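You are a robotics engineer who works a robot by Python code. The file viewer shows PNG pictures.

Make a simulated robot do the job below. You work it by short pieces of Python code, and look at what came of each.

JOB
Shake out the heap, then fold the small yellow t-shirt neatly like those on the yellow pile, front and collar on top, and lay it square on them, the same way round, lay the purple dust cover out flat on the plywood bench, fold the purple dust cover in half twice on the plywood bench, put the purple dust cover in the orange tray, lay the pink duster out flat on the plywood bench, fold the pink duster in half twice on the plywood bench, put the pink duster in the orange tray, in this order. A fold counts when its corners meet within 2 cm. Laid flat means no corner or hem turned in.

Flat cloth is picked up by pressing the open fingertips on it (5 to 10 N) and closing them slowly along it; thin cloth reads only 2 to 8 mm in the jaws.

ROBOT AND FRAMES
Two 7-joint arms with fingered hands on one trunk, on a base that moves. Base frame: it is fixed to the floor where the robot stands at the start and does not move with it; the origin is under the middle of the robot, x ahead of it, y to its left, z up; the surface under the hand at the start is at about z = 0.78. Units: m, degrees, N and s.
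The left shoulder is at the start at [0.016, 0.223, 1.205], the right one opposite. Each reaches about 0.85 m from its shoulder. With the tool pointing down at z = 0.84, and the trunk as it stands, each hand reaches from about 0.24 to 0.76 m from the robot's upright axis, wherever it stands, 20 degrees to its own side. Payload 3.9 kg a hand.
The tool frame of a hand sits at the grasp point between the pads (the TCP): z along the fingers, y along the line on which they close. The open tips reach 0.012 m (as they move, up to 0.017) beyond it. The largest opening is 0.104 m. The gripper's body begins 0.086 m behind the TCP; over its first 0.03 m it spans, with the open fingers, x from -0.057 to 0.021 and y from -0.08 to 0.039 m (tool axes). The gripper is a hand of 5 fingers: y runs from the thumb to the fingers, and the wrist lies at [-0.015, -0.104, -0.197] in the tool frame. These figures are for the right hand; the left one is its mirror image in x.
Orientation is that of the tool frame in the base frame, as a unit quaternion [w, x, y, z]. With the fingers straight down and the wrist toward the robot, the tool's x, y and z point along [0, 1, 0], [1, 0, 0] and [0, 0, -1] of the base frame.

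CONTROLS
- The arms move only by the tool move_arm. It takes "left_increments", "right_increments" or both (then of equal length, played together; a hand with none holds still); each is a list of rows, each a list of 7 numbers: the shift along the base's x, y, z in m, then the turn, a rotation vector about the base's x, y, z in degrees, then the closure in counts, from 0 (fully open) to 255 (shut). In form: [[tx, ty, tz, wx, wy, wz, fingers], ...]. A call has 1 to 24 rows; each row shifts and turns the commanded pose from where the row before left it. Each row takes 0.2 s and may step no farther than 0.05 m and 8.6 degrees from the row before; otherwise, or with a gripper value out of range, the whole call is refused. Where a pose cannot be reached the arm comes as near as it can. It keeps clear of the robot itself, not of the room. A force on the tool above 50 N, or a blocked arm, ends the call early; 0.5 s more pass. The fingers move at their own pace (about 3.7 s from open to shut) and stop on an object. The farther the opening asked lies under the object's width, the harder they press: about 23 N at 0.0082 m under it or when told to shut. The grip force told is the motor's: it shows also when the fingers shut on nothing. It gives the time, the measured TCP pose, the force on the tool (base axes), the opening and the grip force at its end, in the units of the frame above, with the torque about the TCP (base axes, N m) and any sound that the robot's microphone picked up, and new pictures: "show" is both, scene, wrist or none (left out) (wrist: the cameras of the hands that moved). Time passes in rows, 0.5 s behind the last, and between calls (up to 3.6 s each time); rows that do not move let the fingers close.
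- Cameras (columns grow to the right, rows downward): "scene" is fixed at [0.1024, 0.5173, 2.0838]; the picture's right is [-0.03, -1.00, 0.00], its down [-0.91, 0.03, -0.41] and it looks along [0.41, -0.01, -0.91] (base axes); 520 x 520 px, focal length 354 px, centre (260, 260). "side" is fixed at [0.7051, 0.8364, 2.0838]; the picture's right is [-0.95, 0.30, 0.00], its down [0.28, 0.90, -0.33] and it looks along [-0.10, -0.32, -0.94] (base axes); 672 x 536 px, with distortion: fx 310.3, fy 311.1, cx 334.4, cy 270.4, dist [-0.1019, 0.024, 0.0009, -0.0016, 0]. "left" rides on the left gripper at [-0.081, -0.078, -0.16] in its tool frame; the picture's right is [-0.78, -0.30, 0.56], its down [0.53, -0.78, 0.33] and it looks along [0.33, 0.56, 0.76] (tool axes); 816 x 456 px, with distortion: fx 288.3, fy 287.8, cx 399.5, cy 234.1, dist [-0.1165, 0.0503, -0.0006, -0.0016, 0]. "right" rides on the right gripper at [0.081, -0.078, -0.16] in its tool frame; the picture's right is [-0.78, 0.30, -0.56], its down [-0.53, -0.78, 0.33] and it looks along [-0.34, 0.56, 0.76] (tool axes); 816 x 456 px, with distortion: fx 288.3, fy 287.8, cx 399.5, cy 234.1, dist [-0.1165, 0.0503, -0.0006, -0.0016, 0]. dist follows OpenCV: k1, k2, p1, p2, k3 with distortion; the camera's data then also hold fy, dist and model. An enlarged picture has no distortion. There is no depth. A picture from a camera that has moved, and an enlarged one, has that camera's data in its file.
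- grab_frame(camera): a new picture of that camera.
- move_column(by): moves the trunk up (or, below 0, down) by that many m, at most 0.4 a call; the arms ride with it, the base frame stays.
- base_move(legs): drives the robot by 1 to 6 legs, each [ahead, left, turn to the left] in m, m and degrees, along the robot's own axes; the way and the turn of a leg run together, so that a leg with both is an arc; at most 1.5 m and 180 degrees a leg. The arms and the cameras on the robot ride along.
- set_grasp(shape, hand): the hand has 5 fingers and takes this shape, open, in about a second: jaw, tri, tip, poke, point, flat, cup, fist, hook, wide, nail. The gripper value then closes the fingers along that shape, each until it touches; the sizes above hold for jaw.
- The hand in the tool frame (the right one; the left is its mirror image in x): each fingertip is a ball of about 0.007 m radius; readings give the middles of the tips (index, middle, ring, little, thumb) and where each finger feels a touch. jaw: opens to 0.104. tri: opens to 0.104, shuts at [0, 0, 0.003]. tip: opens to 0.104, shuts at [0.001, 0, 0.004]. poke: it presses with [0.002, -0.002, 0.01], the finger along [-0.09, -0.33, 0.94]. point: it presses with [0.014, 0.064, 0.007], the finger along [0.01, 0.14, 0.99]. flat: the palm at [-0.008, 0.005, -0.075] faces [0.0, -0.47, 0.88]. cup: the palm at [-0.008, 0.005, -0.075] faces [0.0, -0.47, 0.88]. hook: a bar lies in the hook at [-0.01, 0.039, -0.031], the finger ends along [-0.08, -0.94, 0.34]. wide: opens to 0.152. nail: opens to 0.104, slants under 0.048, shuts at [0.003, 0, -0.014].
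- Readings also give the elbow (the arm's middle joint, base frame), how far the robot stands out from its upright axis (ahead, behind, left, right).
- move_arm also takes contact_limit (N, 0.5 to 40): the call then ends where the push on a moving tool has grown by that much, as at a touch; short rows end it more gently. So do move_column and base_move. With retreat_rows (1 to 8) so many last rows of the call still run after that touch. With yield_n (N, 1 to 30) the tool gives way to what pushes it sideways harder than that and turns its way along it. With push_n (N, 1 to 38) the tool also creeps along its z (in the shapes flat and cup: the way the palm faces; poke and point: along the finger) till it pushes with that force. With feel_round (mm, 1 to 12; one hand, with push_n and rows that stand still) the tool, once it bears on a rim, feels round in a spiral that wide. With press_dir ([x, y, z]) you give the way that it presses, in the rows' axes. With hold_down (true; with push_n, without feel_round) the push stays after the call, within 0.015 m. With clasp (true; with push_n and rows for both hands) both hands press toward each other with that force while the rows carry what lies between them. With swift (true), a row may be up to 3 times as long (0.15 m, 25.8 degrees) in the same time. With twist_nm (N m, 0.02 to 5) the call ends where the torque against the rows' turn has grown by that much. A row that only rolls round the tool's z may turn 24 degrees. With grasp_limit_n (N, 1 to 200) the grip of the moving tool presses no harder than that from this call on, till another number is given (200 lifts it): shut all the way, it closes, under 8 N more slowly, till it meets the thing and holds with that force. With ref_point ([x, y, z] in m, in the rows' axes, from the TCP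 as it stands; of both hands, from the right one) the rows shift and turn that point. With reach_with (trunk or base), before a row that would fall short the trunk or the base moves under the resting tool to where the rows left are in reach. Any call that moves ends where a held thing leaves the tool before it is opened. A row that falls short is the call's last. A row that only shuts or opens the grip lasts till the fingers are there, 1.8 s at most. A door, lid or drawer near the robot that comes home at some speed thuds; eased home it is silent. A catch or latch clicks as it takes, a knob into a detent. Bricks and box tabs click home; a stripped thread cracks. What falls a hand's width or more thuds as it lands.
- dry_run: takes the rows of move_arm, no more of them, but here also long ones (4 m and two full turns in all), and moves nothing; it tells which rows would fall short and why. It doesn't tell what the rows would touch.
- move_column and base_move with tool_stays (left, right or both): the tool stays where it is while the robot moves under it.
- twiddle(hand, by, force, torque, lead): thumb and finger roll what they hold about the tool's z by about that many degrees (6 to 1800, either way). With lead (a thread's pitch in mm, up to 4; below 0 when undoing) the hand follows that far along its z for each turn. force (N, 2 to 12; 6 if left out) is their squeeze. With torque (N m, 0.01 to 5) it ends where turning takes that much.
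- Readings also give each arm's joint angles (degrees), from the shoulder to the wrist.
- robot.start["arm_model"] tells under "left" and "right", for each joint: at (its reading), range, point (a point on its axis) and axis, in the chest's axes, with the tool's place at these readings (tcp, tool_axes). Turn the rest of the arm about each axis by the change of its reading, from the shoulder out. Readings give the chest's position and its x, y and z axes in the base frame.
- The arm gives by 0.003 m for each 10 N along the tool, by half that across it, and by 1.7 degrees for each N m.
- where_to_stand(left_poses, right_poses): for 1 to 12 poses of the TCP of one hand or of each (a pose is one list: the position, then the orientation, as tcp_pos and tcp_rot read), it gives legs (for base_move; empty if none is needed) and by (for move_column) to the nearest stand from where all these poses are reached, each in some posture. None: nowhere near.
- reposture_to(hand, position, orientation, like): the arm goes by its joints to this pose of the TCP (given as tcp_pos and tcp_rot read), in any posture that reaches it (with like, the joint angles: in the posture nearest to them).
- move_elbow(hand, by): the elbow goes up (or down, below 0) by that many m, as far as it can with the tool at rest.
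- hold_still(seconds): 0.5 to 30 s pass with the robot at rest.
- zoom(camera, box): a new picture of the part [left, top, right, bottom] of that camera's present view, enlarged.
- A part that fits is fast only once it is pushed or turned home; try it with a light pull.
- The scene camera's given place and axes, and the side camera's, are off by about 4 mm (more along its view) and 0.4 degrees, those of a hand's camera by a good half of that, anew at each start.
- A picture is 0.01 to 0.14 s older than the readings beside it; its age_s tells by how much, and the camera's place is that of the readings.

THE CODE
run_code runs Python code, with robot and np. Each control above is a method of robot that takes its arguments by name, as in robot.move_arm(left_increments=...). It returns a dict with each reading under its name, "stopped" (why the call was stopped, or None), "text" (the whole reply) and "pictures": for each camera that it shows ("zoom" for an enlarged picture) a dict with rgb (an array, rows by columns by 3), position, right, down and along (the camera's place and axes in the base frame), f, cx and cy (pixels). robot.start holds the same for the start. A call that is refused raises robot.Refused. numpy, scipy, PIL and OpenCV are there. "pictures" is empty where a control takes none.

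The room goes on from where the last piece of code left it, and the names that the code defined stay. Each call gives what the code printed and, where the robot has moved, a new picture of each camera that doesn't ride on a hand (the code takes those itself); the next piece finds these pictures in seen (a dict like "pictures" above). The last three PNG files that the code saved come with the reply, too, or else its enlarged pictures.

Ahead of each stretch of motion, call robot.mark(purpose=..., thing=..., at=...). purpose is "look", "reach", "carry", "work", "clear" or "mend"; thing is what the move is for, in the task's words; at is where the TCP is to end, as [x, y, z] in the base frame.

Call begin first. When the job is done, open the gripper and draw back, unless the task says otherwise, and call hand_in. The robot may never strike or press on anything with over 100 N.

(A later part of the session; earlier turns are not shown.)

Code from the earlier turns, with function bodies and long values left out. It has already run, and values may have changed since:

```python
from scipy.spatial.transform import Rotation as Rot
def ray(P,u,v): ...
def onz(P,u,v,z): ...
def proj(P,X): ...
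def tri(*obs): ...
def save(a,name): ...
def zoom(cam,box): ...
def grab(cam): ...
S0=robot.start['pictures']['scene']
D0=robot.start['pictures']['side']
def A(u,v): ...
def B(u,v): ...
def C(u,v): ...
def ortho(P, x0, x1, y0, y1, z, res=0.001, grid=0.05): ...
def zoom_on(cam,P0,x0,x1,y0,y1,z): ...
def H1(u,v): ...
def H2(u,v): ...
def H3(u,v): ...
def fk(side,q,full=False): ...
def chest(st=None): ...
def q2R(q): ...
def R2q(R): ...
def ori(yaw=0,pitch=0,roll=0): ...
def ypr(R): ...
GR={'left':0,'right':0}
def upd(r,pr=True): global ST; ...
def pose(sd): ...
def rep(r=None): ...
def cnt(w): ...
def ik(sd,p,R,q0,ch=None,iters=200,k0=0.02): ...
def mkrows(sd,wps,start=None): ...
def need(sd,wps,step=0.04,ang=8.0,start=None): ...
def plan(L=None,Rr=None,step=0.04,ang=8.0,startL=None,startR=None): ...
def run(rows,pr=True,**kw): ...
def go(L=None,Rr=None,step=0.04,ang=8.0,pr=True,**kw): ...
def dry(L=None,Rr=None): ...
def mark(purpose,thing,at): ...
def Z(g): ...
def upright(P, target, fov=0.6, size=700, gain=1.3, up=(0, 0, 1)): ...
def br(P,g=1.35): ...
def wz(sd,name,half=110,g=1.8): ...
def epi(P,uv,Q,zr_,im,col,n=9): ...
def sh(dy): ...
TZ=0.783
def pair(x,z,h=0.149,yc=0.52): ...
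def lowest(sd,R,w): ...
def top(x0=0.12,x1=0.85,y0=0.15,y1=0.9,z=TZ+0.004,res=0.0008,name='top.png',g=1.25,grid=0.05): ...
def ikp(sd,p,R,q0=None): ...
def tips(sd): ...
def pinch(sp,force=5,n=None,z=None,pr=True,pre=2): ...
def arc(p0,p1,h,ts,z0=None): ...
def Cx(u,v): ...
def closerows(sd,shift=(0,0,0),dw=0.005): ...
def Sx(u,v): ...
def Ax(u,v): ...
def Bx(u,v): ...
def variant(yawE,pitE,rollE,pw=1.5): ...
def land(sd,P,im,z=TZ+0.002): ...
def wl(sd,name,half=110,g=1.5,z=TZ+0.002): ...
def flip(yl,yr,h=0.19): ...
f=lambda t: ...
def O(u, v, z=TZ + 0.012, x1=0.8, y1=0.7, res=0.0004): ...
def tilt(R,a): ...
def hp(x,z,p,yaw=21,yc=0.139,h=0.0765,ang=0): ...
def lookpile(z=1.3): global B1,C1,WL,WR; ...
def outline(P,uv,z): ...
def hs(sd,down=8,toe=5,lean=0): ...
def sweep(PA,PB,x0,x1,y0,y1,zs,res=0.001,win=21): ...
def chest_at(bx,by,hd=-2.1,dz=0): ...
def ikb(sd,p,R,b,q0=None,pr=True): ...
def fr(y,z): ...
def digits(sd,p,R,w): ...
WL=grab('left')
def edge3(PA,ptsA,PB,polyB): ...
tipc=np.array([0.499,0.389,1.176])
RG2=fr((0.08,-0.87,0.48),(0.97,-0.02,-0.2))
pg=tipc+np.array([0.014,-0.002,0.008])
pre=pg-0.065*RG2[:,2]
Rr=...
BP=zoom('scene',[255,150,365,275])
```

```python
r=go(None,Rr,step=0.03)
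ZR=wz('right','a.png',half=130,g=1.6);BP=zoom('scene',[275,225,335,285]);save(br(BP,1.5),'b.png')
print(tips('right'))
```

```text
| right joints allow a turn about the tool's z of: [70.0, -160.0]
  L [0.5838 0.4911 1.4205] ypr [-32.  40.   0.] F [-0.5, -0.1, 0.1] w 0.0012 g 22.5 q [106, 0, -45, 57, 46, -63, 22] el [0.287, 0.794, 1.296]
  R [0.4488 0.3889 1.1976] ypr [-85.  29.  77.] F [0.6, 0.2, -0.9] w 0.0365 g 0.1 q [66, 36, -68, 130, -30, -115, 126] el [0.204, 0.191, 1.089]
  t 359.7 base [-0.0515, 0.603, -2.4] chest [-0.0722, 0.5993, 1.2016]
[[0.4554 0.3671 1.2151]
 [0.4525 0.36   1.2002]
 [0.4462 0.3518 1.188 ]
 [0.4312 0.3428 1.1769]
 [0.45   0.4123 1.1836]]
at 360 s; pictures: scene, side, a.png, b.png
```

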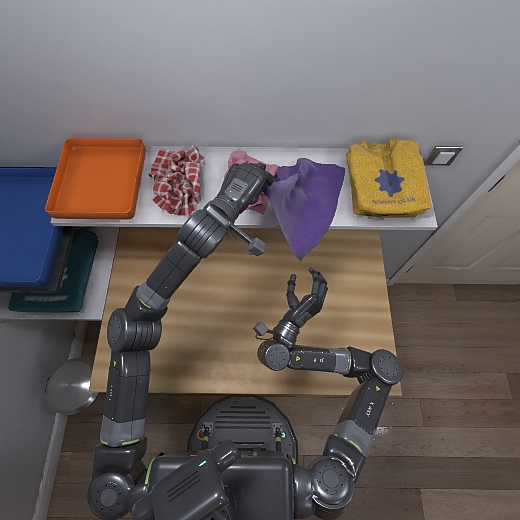

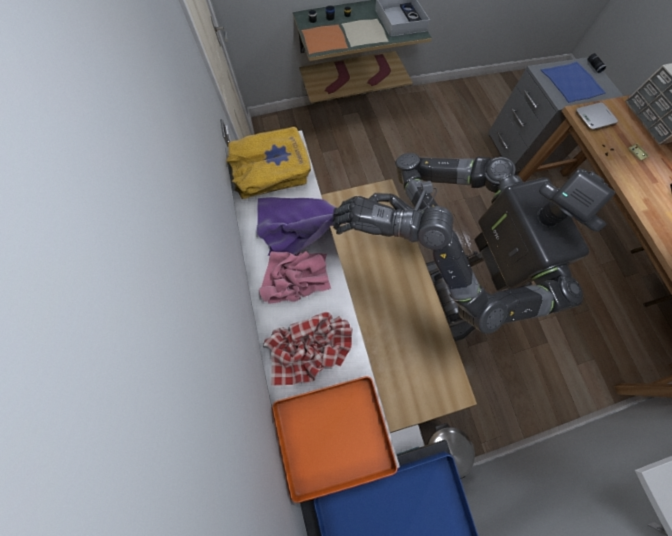

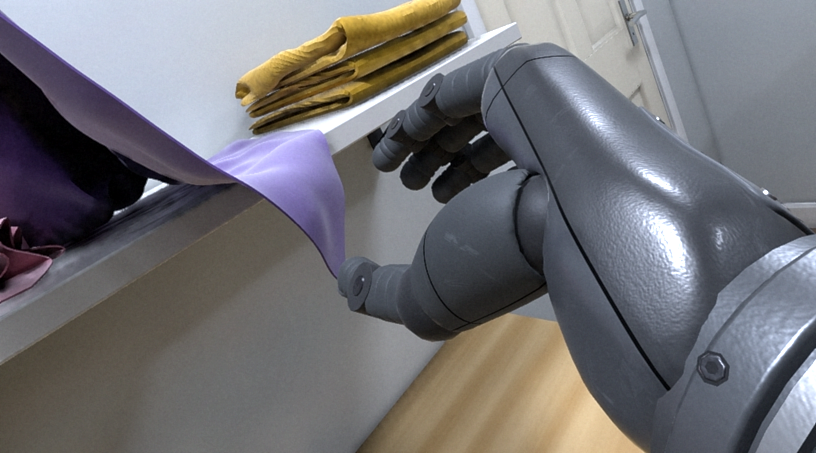

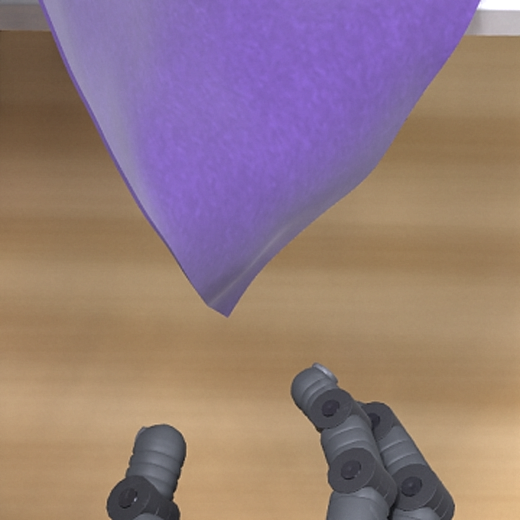

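```python
t=tri((ZR,342,285),(BP,228,317));print(t)
hem=edge3(BP,[(120,165),(150,220),(180,268),(205,300)],ZR,[(130,115),(180,140),(235,178),(275,203),(310,238),(342,285)])
rt=edge3(BP,[(430,85),(380,170),(320,215),(270,258),(240,297)],ZR,[(322,131),(333,160),(343,195),(345,240),(344,270),(342,285)])
# camera check on own thumb tip
th=tips('right')[4];print(proj(ZR,th),proj(BP,th),proj(BP,tips('right')[0]),proj(ZR,tips('right')[0]))
```

```text
(array([0.507 , 0.3876, 1.1566]), [0.0016, 0.0016])
(120, 165) [0.51  0.43  1.264] [0.0, 0.0] [163. 132.]
(150, 220) [0.502 0.42  1.242] [0.0001, 0.0001] [217. 165.]
(180, 268) [0.496 0.409 1.219] [0.0, 0.0] [268. 199.]
(205, 300) [0.498 0.398 1.189] [0.0, 0.0] [312. 242.]
(430, 85) [0.564 0.322 1.206] [0.0, 0.0] [331. 154.]
(380, 170) [0.531 0.343 1.214] [0.0009, 0.0009] [330. 153.]
(320, 215) [0.536 0.355 1.17 ] [0.0, 0.0] [344. 227.]
(270, 258) [0.527 0.371 1.157] [0.0, 0.0] [344. 262.]
(240, 297) [0.512 0.382 1.16 ] [0.0, 0.0] [344. 271.]
[359.0678 277.469 ] [168.6097 448.2623] [324.0237 390.1883] [390.0935 153.1212]
at 360 s; pictures: none, as the robot has not moved
```

```python
g=np.array([0.514,0.3825,1.171])
RG3=fr((-0.02,-0.90,0.42),(0.98,-0.09,-0.15))
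Rr=[([0.475,0.386,1.177],None,cnt(0.038)),(g,RG3,None)]
dry(None,Rr)
mark('reach','purple dust cover',g)
r=go(None,Rr,step=0.015)
ZR=wz('right','a.png',half=110,g=1.6);BP=zoom('scene',[275,225,335,285]);save(br(BP,1.5),'b.png')
print(tips('right'))
```

```text
every row is in reach
  | right joints allow a turn about the tool's z of: [110.0, -180.0]
  L [0.5844 0.4921 1.4204] ypr [-32.  40.  -0.] F [-0.4, -0.1, -0.1] w 0.0012 g 22.9 q [105, 0, -46, 57, 46, -63, 22] el [0.287, 0.795, 1.296]
  R [0.5144 0.3835 1.1709] ypr [-91.  25.  80.] F [0.8, 0.1, -0.3] w 0.0365 g 0.1 q [54, 26, -56, 113, -42, -102, 127] el [0.198, 0.237, 1.028]
  t 361.6 base [-0.0515, 0.603, -2.4] chest [-0.0718, 0.6, 1.2028]
[[0.5186 0.3622 1.1867]
 [0.5163 0.355  1.1713]
 [0.51   0.3477 1.1582]
 [0.495  0.3415 1.1467]
 [0.5182 0.4075 1.1584]]
at 362 s; pictures: scene, side, a.png, b.png
```

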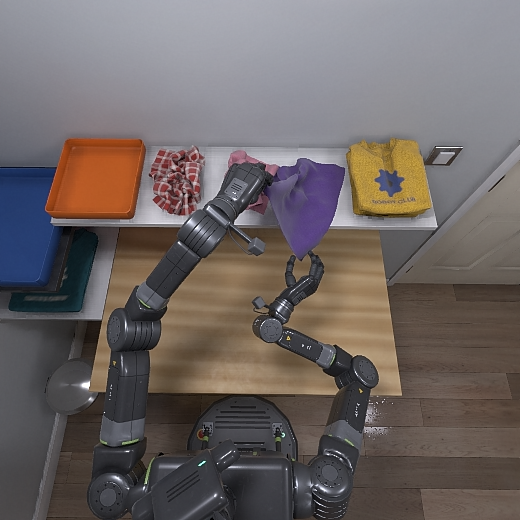

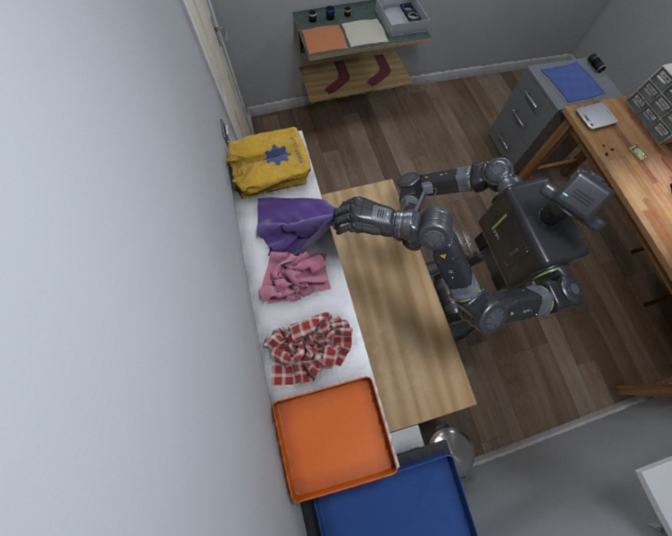

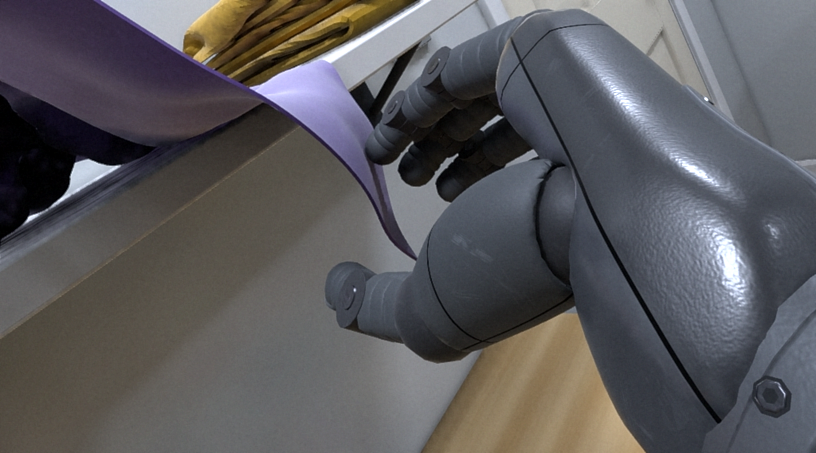

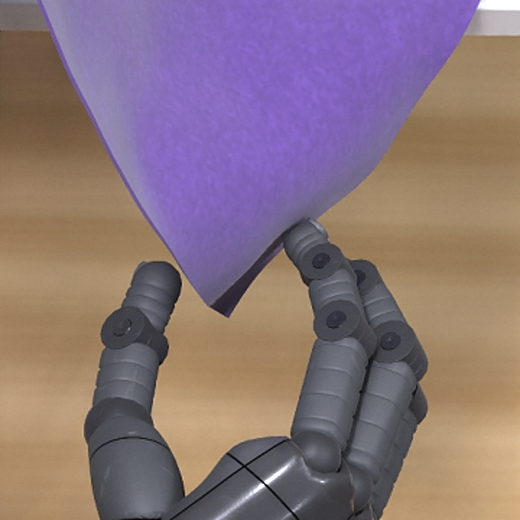

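```python
r=run({'right_increments':closerows('right',(0,0,0.001),dw=0.006)})
ZR=wz('right','a.png',half=110,g=1.6);BP=zoom('scene',[275,225,335,285]);save(br(BP,1.5),'b.png')
```

```text
| right joints allow a turn about the tool's z of: [110.0, -180.0]
  L [0.5841 0.4919 1.4204] ypr [-32.  40.  -0.] F [-0.5, -0.1, -0.2] w 0.0012 g 23.1 q [105, 0, -46, 57, 46, -63, 22] el [0.287, 0.795, 1.296]
  R [0.5141 0.3833 1.1716] ypr [-91.  25.  80.] F [0.8, -0.1, -0.4] w 0.0067 g 23.0 q [54, 26, -56, 113, -42, -102, 127] el [0.198, 0.237, 1.028]
  t 364.3 base [-0.0515, 0.603, -2.3] chest [-0.0721, 0.5998, 1.2028]
at 365 s; pictures: scene, side, a.png, b.png
```

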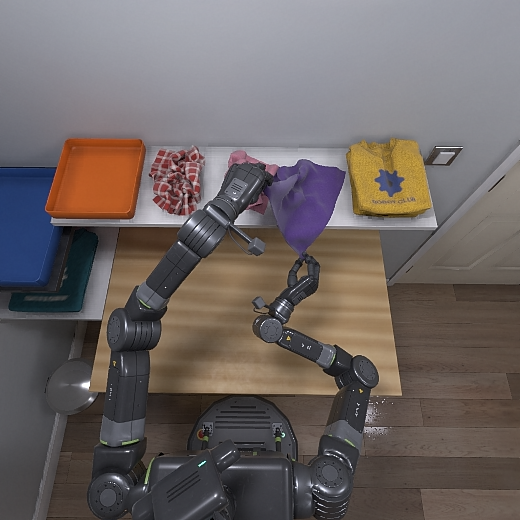

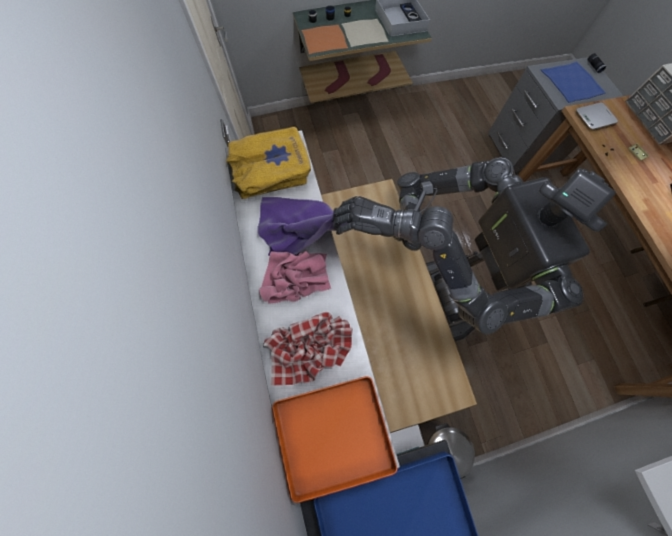

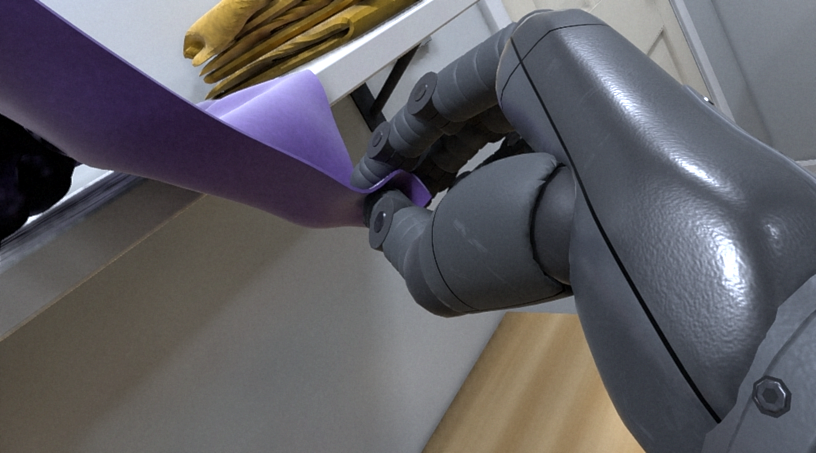

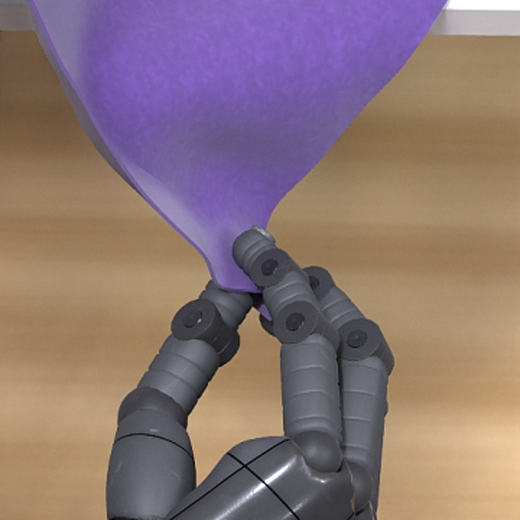

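```python
def slerp(Ra,Rb,t): return Rot.from_rotvec(t*Rot.from_matrix(Rb@Ra.T).as_rotvec()).as_matrix()@Ra
Rn=pose('right')[1];Re=ori(22,50)
L=[([0.58,0.492,1.43],ori(-31,42),None),([0.572,0.495,1.46],ori(-30,45),None),([0.55,0.51,1.50],ori(-28,50),None),([0.475,0.54,1.52],ori(-26,52),None),([0.42,0.60,1.48],ori(-25,50),None)]
Rr=[([0.512,0.345,1.21],slerp(Rn,Re,0.25),None),([0.51,0.305,1.275],slerp(Rn,Re,0.55),None),([0.50,0.265,1.40],Re,None),([0.465,0.275,1.50],ori(24,52),None),([0.41,0.335,1.48],ori(21,50),None)]
for a,b_ in zip(L,Rr): print(round(np.linalg.norm(np.array(a[0])-b_[0]),3))
dry(L,Rr)
```

```text
0.273
0.272
0.269
0.266
0.265
every row is in reach
at 365 s; pictures: scene, side
```

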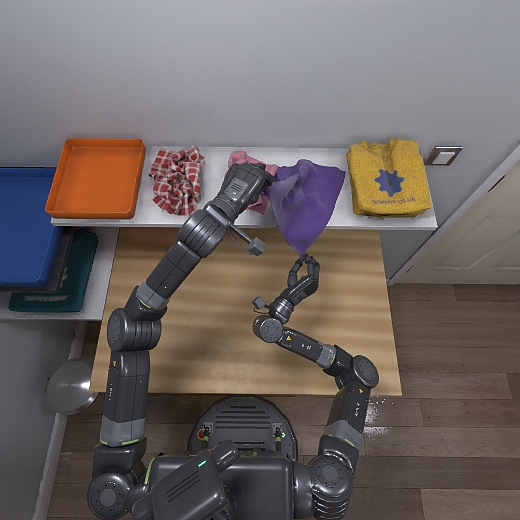

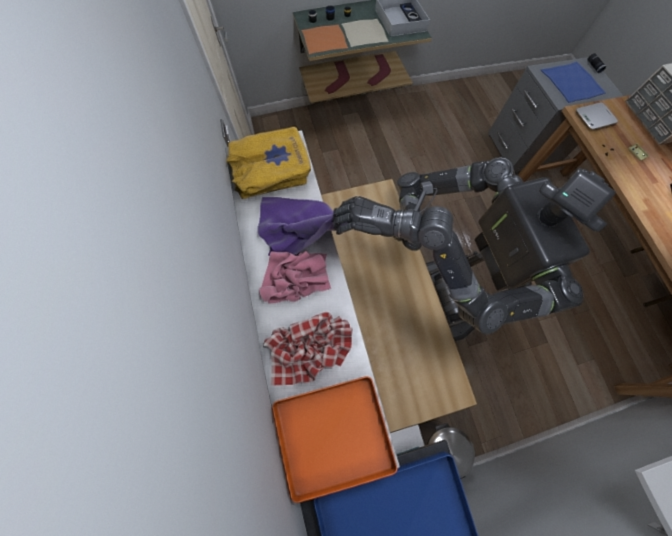

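```python
mark('carry','purple dust cover',[0.42,0.60,1.48])
r=go(L,Rr,step=0.028)
WL=grab('left');WR=grab('right')
save(np.vstack([br(WL,1.4),br(WR,1.4)]),'c.png')
CP=zoom('side',[270,130,430,290]);save(br(CP,1.5),'b.png')
```

```text
| left joints allow a turn about the tool's z of: [140.0, -150.0]
  | right joints allow a turn about the tool's z of: [180.0, -110.0]
  L [0.4194 0.603  1.4801] ypr [-25.  50.   0.] F [-0.8, -0.2, -0.1] w 0.0012 g 23.2 q [106, 18, -39, 102, 43, -88, 43] el [0.277, 0.902, 1.299]
  R [0.4101 0.3356 1.4803] ypr [21. 50.  1.] F [0.6, 0.3, -0.7] w 0.0024 g 22.8 q [120, 61, -60, 101, 82, -60, 27] el [0.093, 0.092, 1.294]
  t 370.9 base [-0.0515, 0.603, -2.3] chest [-0.0733, 0.5996, 1.2026]
at 371 s; pictures: scene, side, c.png, b.png
```

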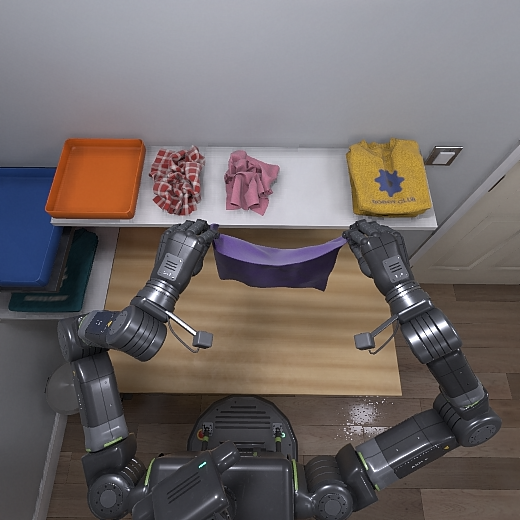

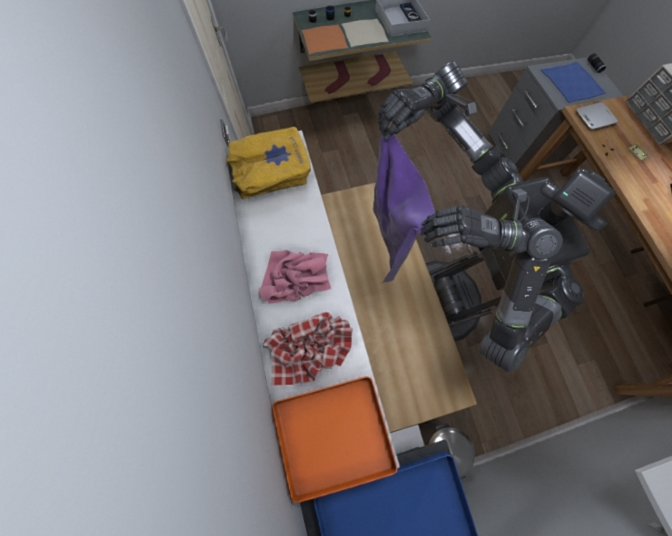

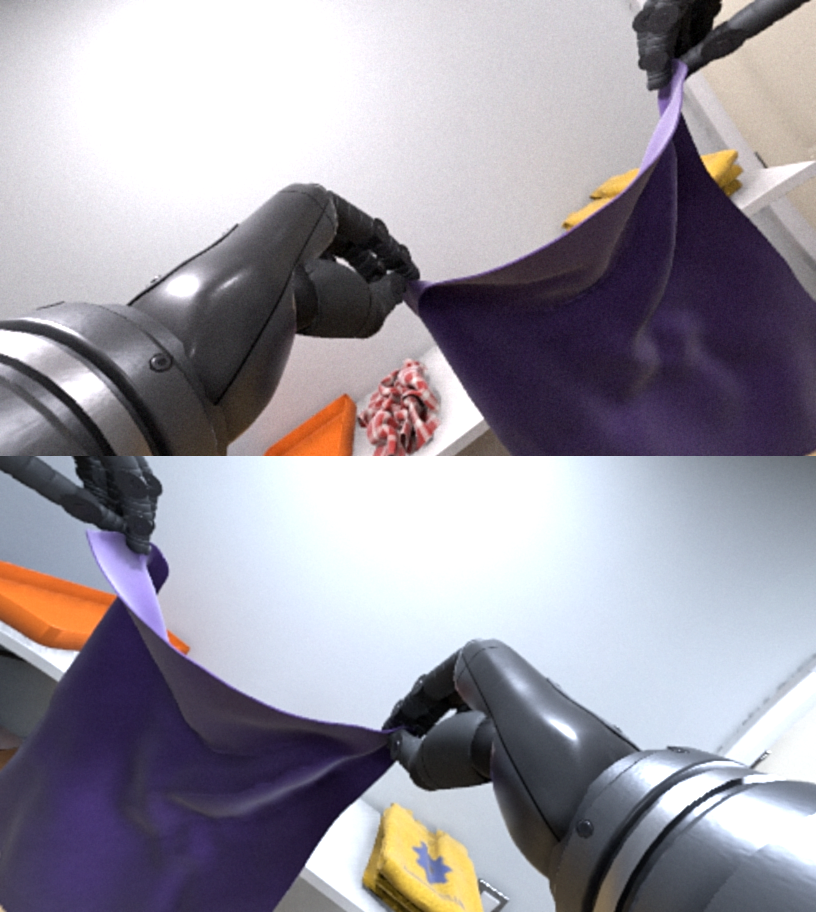

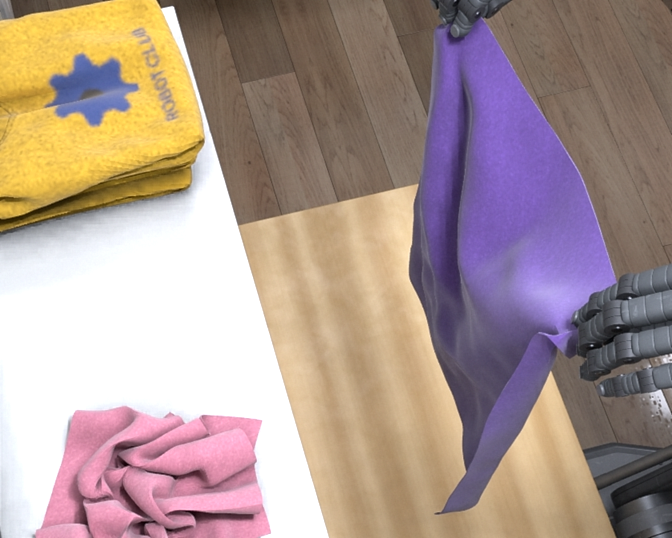

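```python
mark('carry','purple dust cover',[0.53,0.837,1.14])
r=upd(robot.base_move(legs=[[-0.09,0.10,0]]),False);print(r['stopped'])
def hp(x,z,p,yaw=21,yc=0.139,h=0.0765,ang=0,gl=None,gr=None):
    a=np.radians(ang);e=np.array([-np.sin(a),np.cos(a),0]);c=np.array([x,yc,z])
    return (c+e*h,ori(-yaw+ang,p),gl),(c-e*h,ori(yaw+ang,p),gr)
def both(W,**kw): return go([w[0] for w in W],[w[1] for w in W],**kw)
def dryb(W): dry([w[0] for w in W],[w[1] for w in W])
W=[hp(0.42,1.33,42,24,0.64,0.136,-2.4),hp(0.47,1.19,35,25,0.68,0.138,-2.4),hp(0.52,1.15,32,25,0.685,0.138,-2.4)]
dryb(W)
r=both(W,step=0.035)
WL=grab('left');WR=grab('right')
save(np.vstack([br(WL,1.4),br(WR,1.4)]),'c.png')
CP=zoom('side',[300,220,460,380]);save(br(CP,1.5),'b.png')
BP=zoom('scene',[140,230,290,350]);save(br(BP,1.5),'a.png')
```

```text
None
every row is in reach
  | left joints allow a turn about the tool's z of: [100.0, -110.0]
  | right joints allow a turn about the tool's z of: [160.0, -10.0]
  L [0.527  0.8228 1.1499] ypr [-27.  32.  -0.] F [-0.8, 0.0, 0.0] w 0.0012 g 23.4 q [69, 35, -43, 90, 50, -55, 16] el [0.156, 1.09, 1.11]
  R [0.5155 0.5471 1.1495] ypr [23. 32. -0.] F [0.5, 0.1, -0.4] w 0.0024 g 23.0 q [91, 43, -79, 90, 55, -39, 37] el [0.118, 0.261, 1.205]
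  t 377.2 base [-0.1367, 0.7027, -1.8] chest [-0.157, 0.7029, 1.2023]
at 378 s; pictures: scene, side, c.png, b.png, a.png
```

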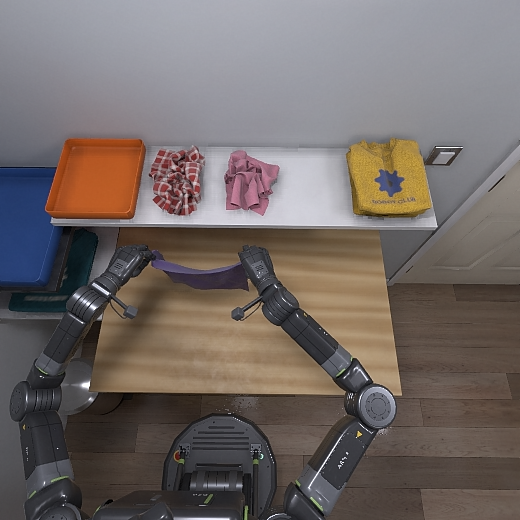

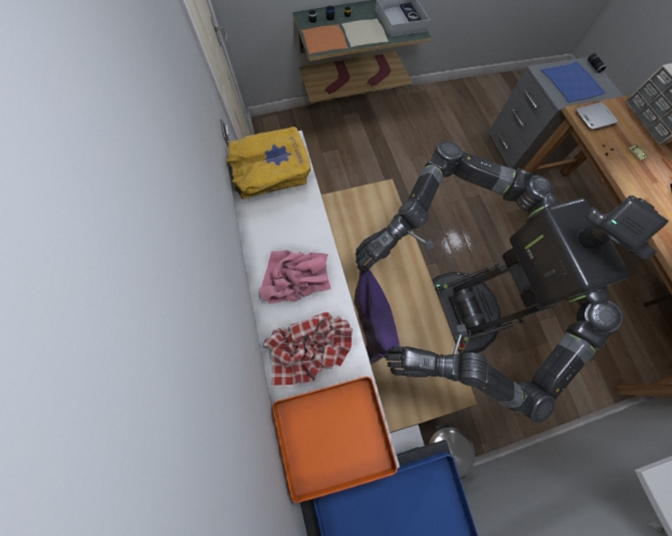

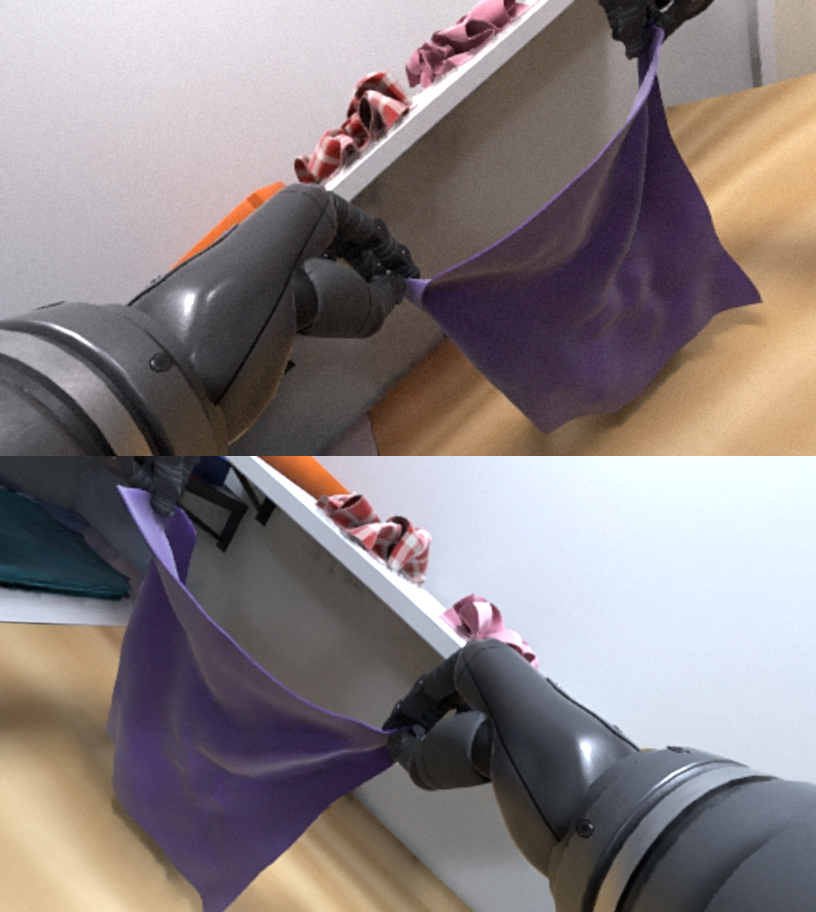

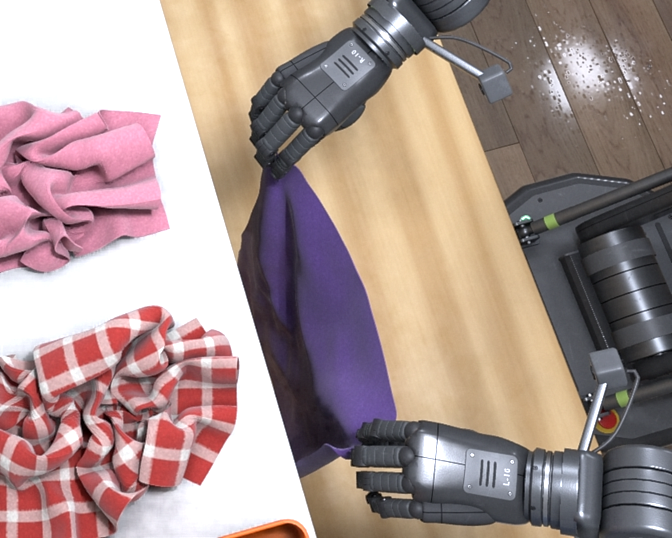

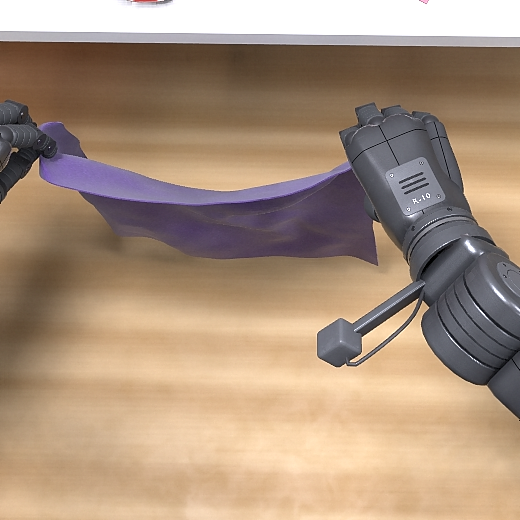

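```python
print('R',tri((WL,762,302),(BP,378,266)));print('L',tri((WL,546,432),(BP,120,238)))
print('mid',edge3(BP,[(170,250),(220,258),(290,257),(335,254)],WL,[(546,432),(575,417),(615,411),(650,385),(690,340),(718,313),(762,302)]))
```

```text
R (array([0.5173, 0.5444, 0.8239]), [0.0161, 0.0161])
L (array([0.5777, 0.8265, 0.8162]), [0.0007, 0.0007])
(170, 250) [0.575 0.778 0.784] [0.0002, 0.0002] [580. 416.]
(220, 258) [0.598 0.737 0.685] [0.0002, 0.0002] [606. 412.]
(290, 257) [0.658 0.67  0.512] [0.0002, 0.0002] [626. 403.]
(335, 254) [0.703 0.616 0.39 ] [0.0001, 0.0001] [636. 396.]
mid [[0.5745 0.7779 0.7839]
 [0.5982 0.7371 0.6854]
 [0.6581 0.6699 0.5119]
 [0.7032 0.6161 0.3903]]
at 378 s; pictures: none, as the robot has not moved
```

```python
W=[hp(x,z,p,yw,0.685,0.139,-2.4) for x,z,p,yw in [(0.575,1.135,33,25),(0.585,1.116,33,25),(0.555,1.098,33,25),(0.50,1.068,33,26),(0.43,1.015,32,28),(0.36,0.945,30,30),(0.305,0.88,28,33),(0.275,0.84,26,35)]]
dryb(W+[hp(0.255,0.808,24,35,0.685,0.139,-2.4)])
mark('work','purple dust cover',[0.262,0.824,0.808])
W[1]=(W[1][0]+(3,),W[1][1]+(3,))
r=both(W,step=0.022)
WL=grab('left');WR=grab('right')
save(np.vstack([br(WL,1.3),br(WR,1.3)]),'c.png')
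P=top(0.12,0.72,0.40,1.0,z=TZ+0.002,name='a.png')
```

```text
every row is in reach
  | left joints allow a turn about the tool's z of: [30.0, -90.0]
  | right joints allow a turn about the tool's z of: [130.0, -290.0]
  L [0.2794 0.8243 0.8398] ypr [-38.  26.   0.] F [-0.3, -0.1, 0.1] w 0.0012 g 22.9 q [10, 52, -41, 121, 18, -29, 29] el [-0.055, 1.1719, 0.995]
  R [0.2681 0.5465 0.8408] ypr [32. 26.  0.] F [0.7, 0.2, 0.0] w 0.0024 g 22.9 q [35, 62, -73, 121, -8, -28, 68] el [-0.037, 0.197, 1.062]
  t 388.2 base [-0.1367, 0.7027, -1.8] chest [-0.1598, 0.7031, 1.2034]
at 388 s; pictures: scene, side, c.png, a.png
```

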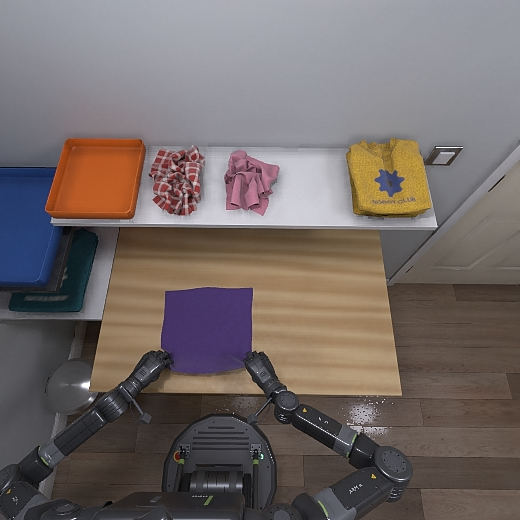

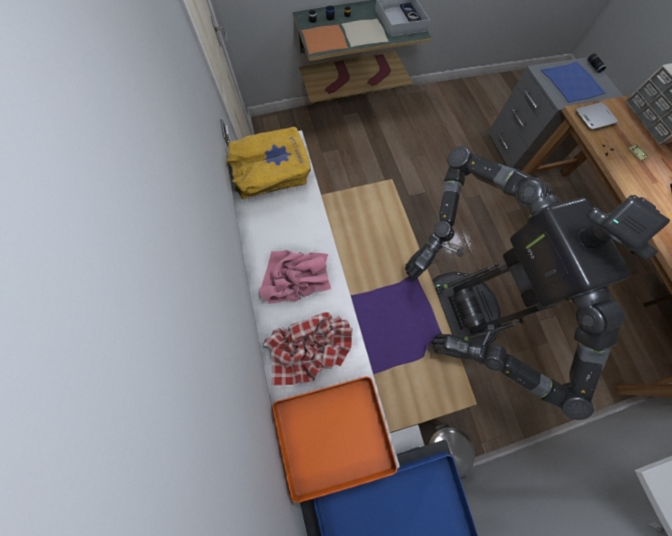

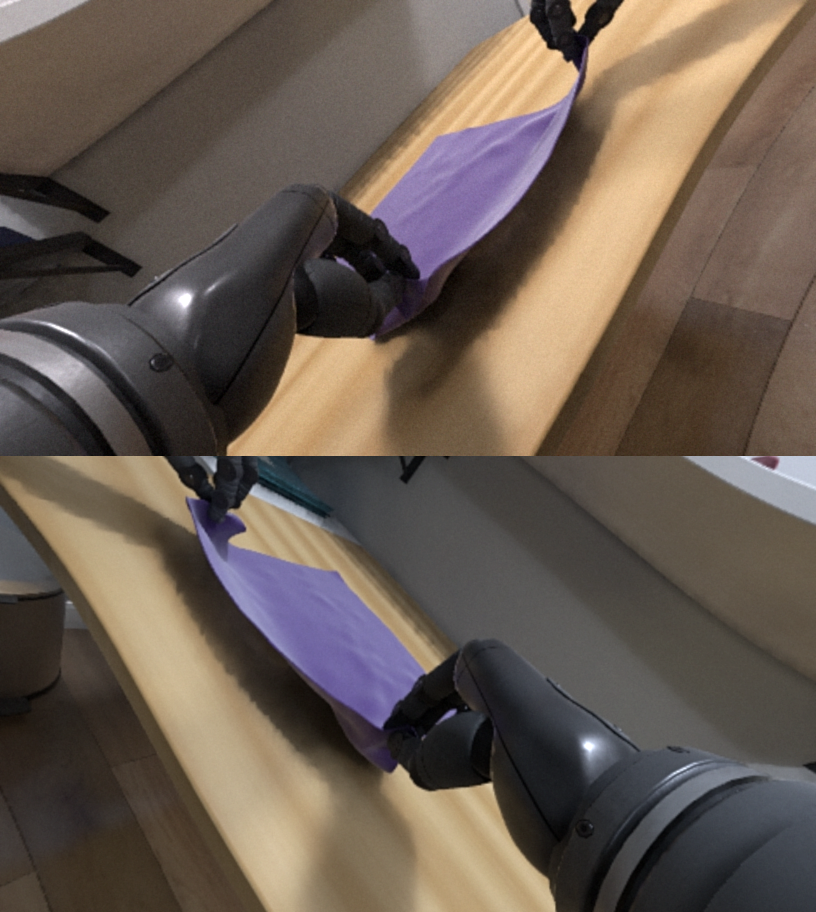

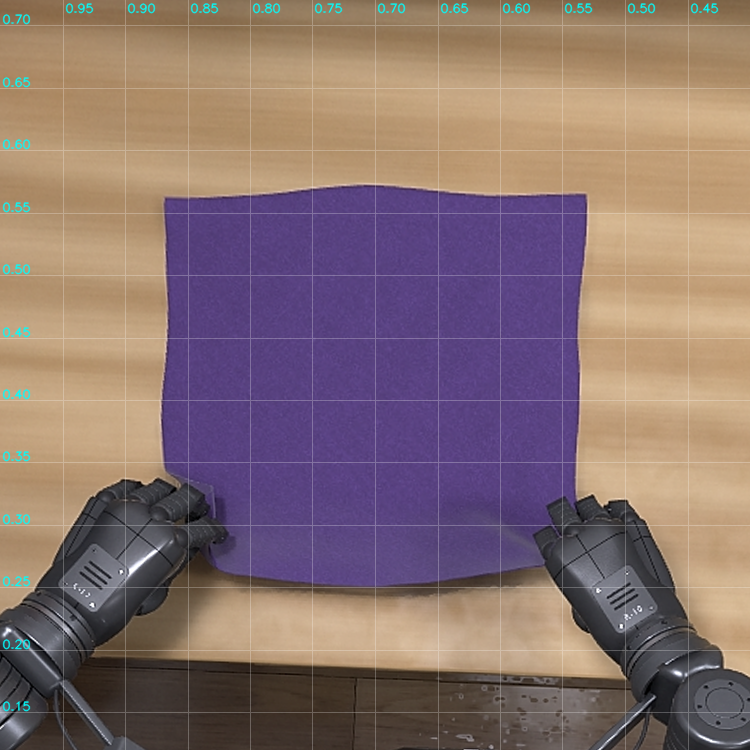

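```python
r=go([([0.268,0.829,0.809],ori(-38,24),None)],[([0.252,0.546,0.809],ori(33,24),None)],step=0.012,pr=False);print(r['stopped'])
mark('clear','purple dust cover',[0.255,0.84,0.85])
g=cnt(0.036)
def openrows(sd,w,shift,n=6):
    g=cnt(w);s=np.array(shift)/n
    return [[*map(float,s),0,0,0,int(v)] for v in np.linspace(GR[sd],g,n+1)[1:]]+[Z(g)]*2
r=run({'left_increments':openrows('left',0.036,(-0.004,0.004,0.005)),'right_increments':openrows('right',0.036,(-0.005,-0.003,0.005))})
wz('left','a.png',half=130);wz('right','b.png',half=130)
P=top(0.12,0.72,0.40,1.0,z=TZ+0.002,name='c.png')
```

```text
None
  | left joints allow a turn about the tool's z of: [20.0, -80.0]
  | right joints allow a turn about the tool's z of: [130.0, -290.0]
  L [0.2644 0.8334 0.814 ] ypr [-38.  24.   0.] F [-0.4, -0.2, 0.1] w 0.0341 g 0.1 q [6, 52, -41, 119, 16, -26, 29] el [-0.068, 1.174, 0.994]
  R [0.2475 0.5423 0.8138] ypr [33. 24.  0.] F [0.4, 0.1, -0.4] w 0.0348 g 0.0 q [29, 61, -71, 120, -13, -26, 70] el [-0.052, 0.197, 1.052]
  t 391.1 base [-0.1367, 0.7027, -1.8] chest [-0.1601, 0.7031, 1.2034]
at 391 s; pictures: scene, side, a.png, b.png, c.png
```

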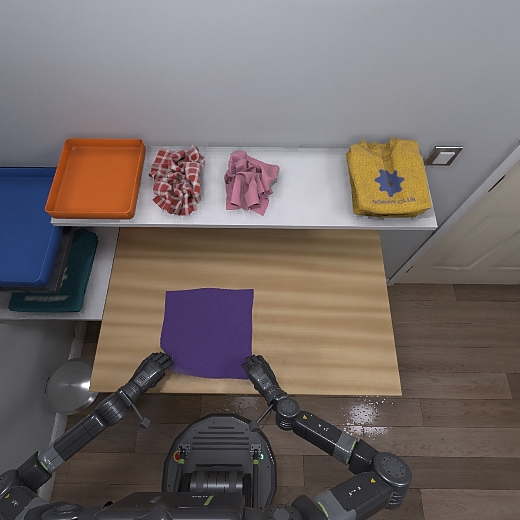

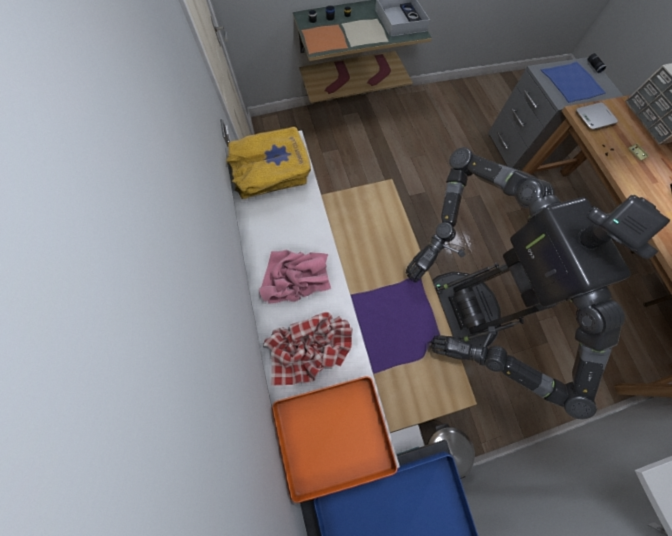

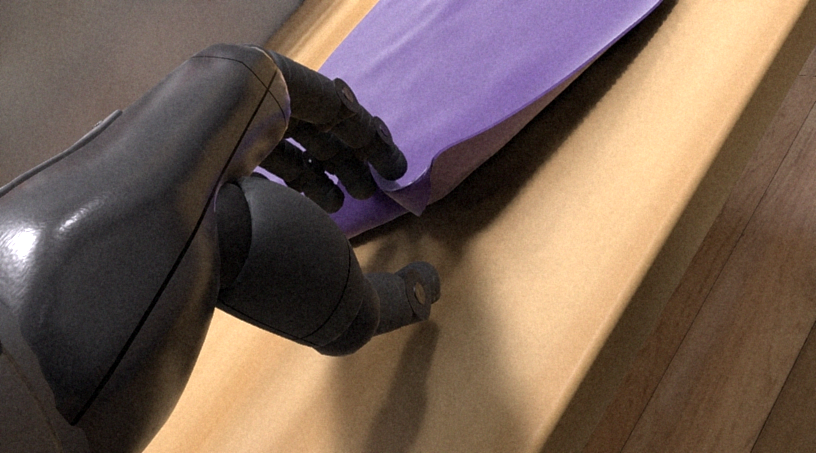

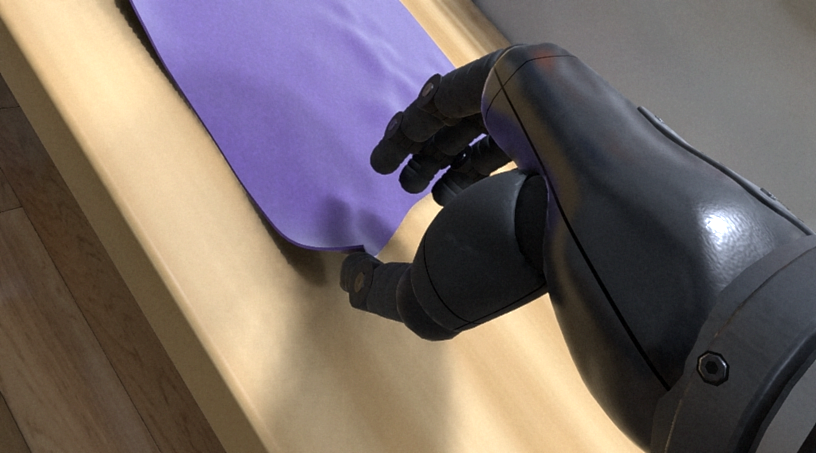

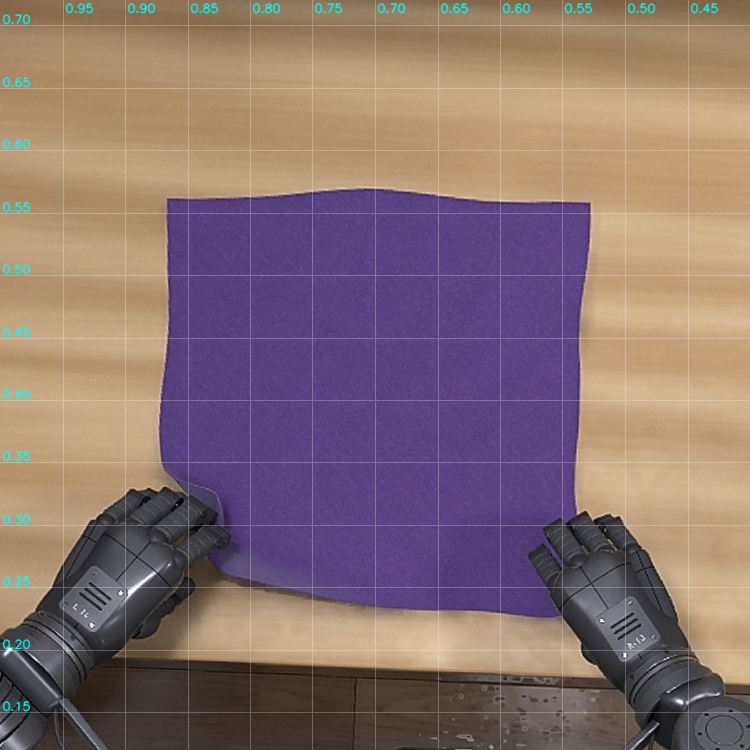

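```python
z=zoom('right',[120,10,300,140]);save(br(z,1.9),'a.png')
z=zoom_on('side',D0,0.22,0.38,0.76,0.90,0.81);save(br(z,1.6),'b.png')
z=zoom_on('scene',S0,0.22,0.38,0.76,0.90,0.81);save(br(z,1.6),'c.png')
print(tips('left'))
```

```text
[[0.2799 0.8134 0.8206]
 [0.2908 0.8276 0.8205]
 [0.3004 0.8412 0.8241]
 [0.3064 0.8552 0.8369]
 [0.247  0.8465 0.8002]]
at 391 s; pictures: a.png, b.png, c.png
```

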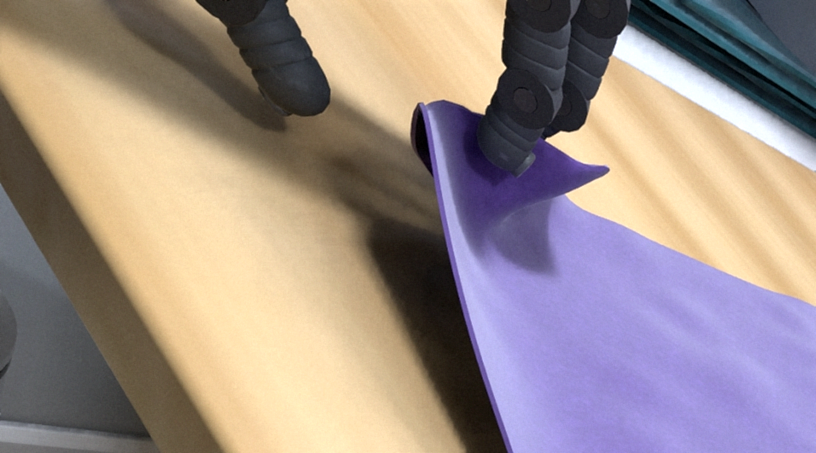

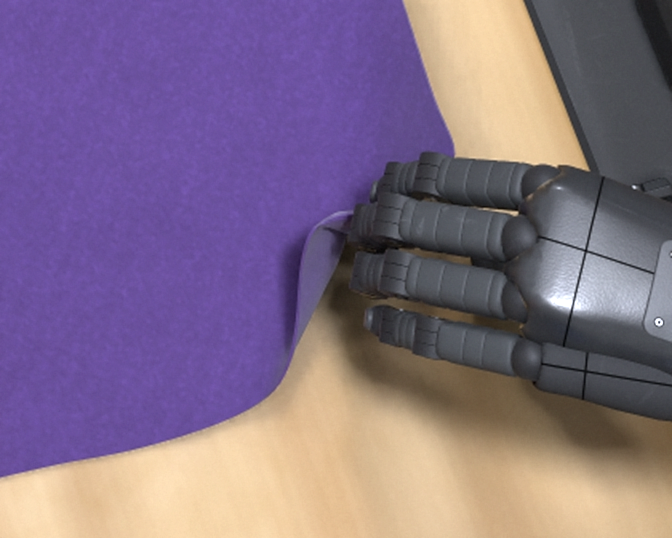

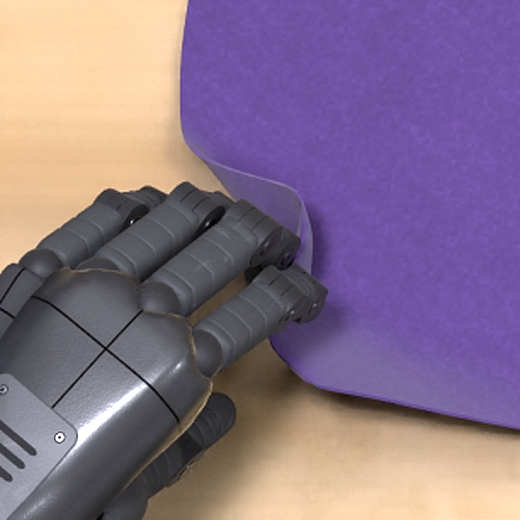

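```python
L=[([0.252,0.858,0.820],None,cnt(0.046),3),([0.24,0.885,0.835],None,cnt(0.046),3)]
Rr=[([0.236,0.532,0.820],None,None,3),([0.236,0.527,0.84],None,None,3)]
dry(L,Rr)
r=go(L,Rr,step=0.012)
wz('left','a.png',half=130)
z=zoom('right',[120,10,300,140]);save(br(z,1.9),'b.png')
P=top(0.12,0.72,0.40,1.0,z=TZ+0.002,name='c.png')
```

```text
every row is in reach
  | left joints allow a turn about the tool's z of: [10.0, -110.0]
  | right joints allow a turn about the tool's z of: [130.0, -280.0]
  L [0.2393 0.8847 0.8348] ypr [-38.  24.  -0.] F [-0.1, -0.1, -0.3] w 0.0466 g 0.1 q [-3, 64, -34, 124, 17, -20, 33] el [-0.095, 1.214, 1.049]
  R [0.2357 0.5278 0.8404] ypr [33. 24. -0.] F [0.4, -0.2, -0.7] w 0.0348 g 0.1 q [29, 67, -70, 126, -11, -27, 69] el [-0.064, 0.182, 1.078]
  t 392.8 base [-0.1367, 0.7027, -1.8] chest [-0.1605, 0.7034, 1.2033]
at 393 s; pictures: scene, side, a.png, b.png, c.png
```

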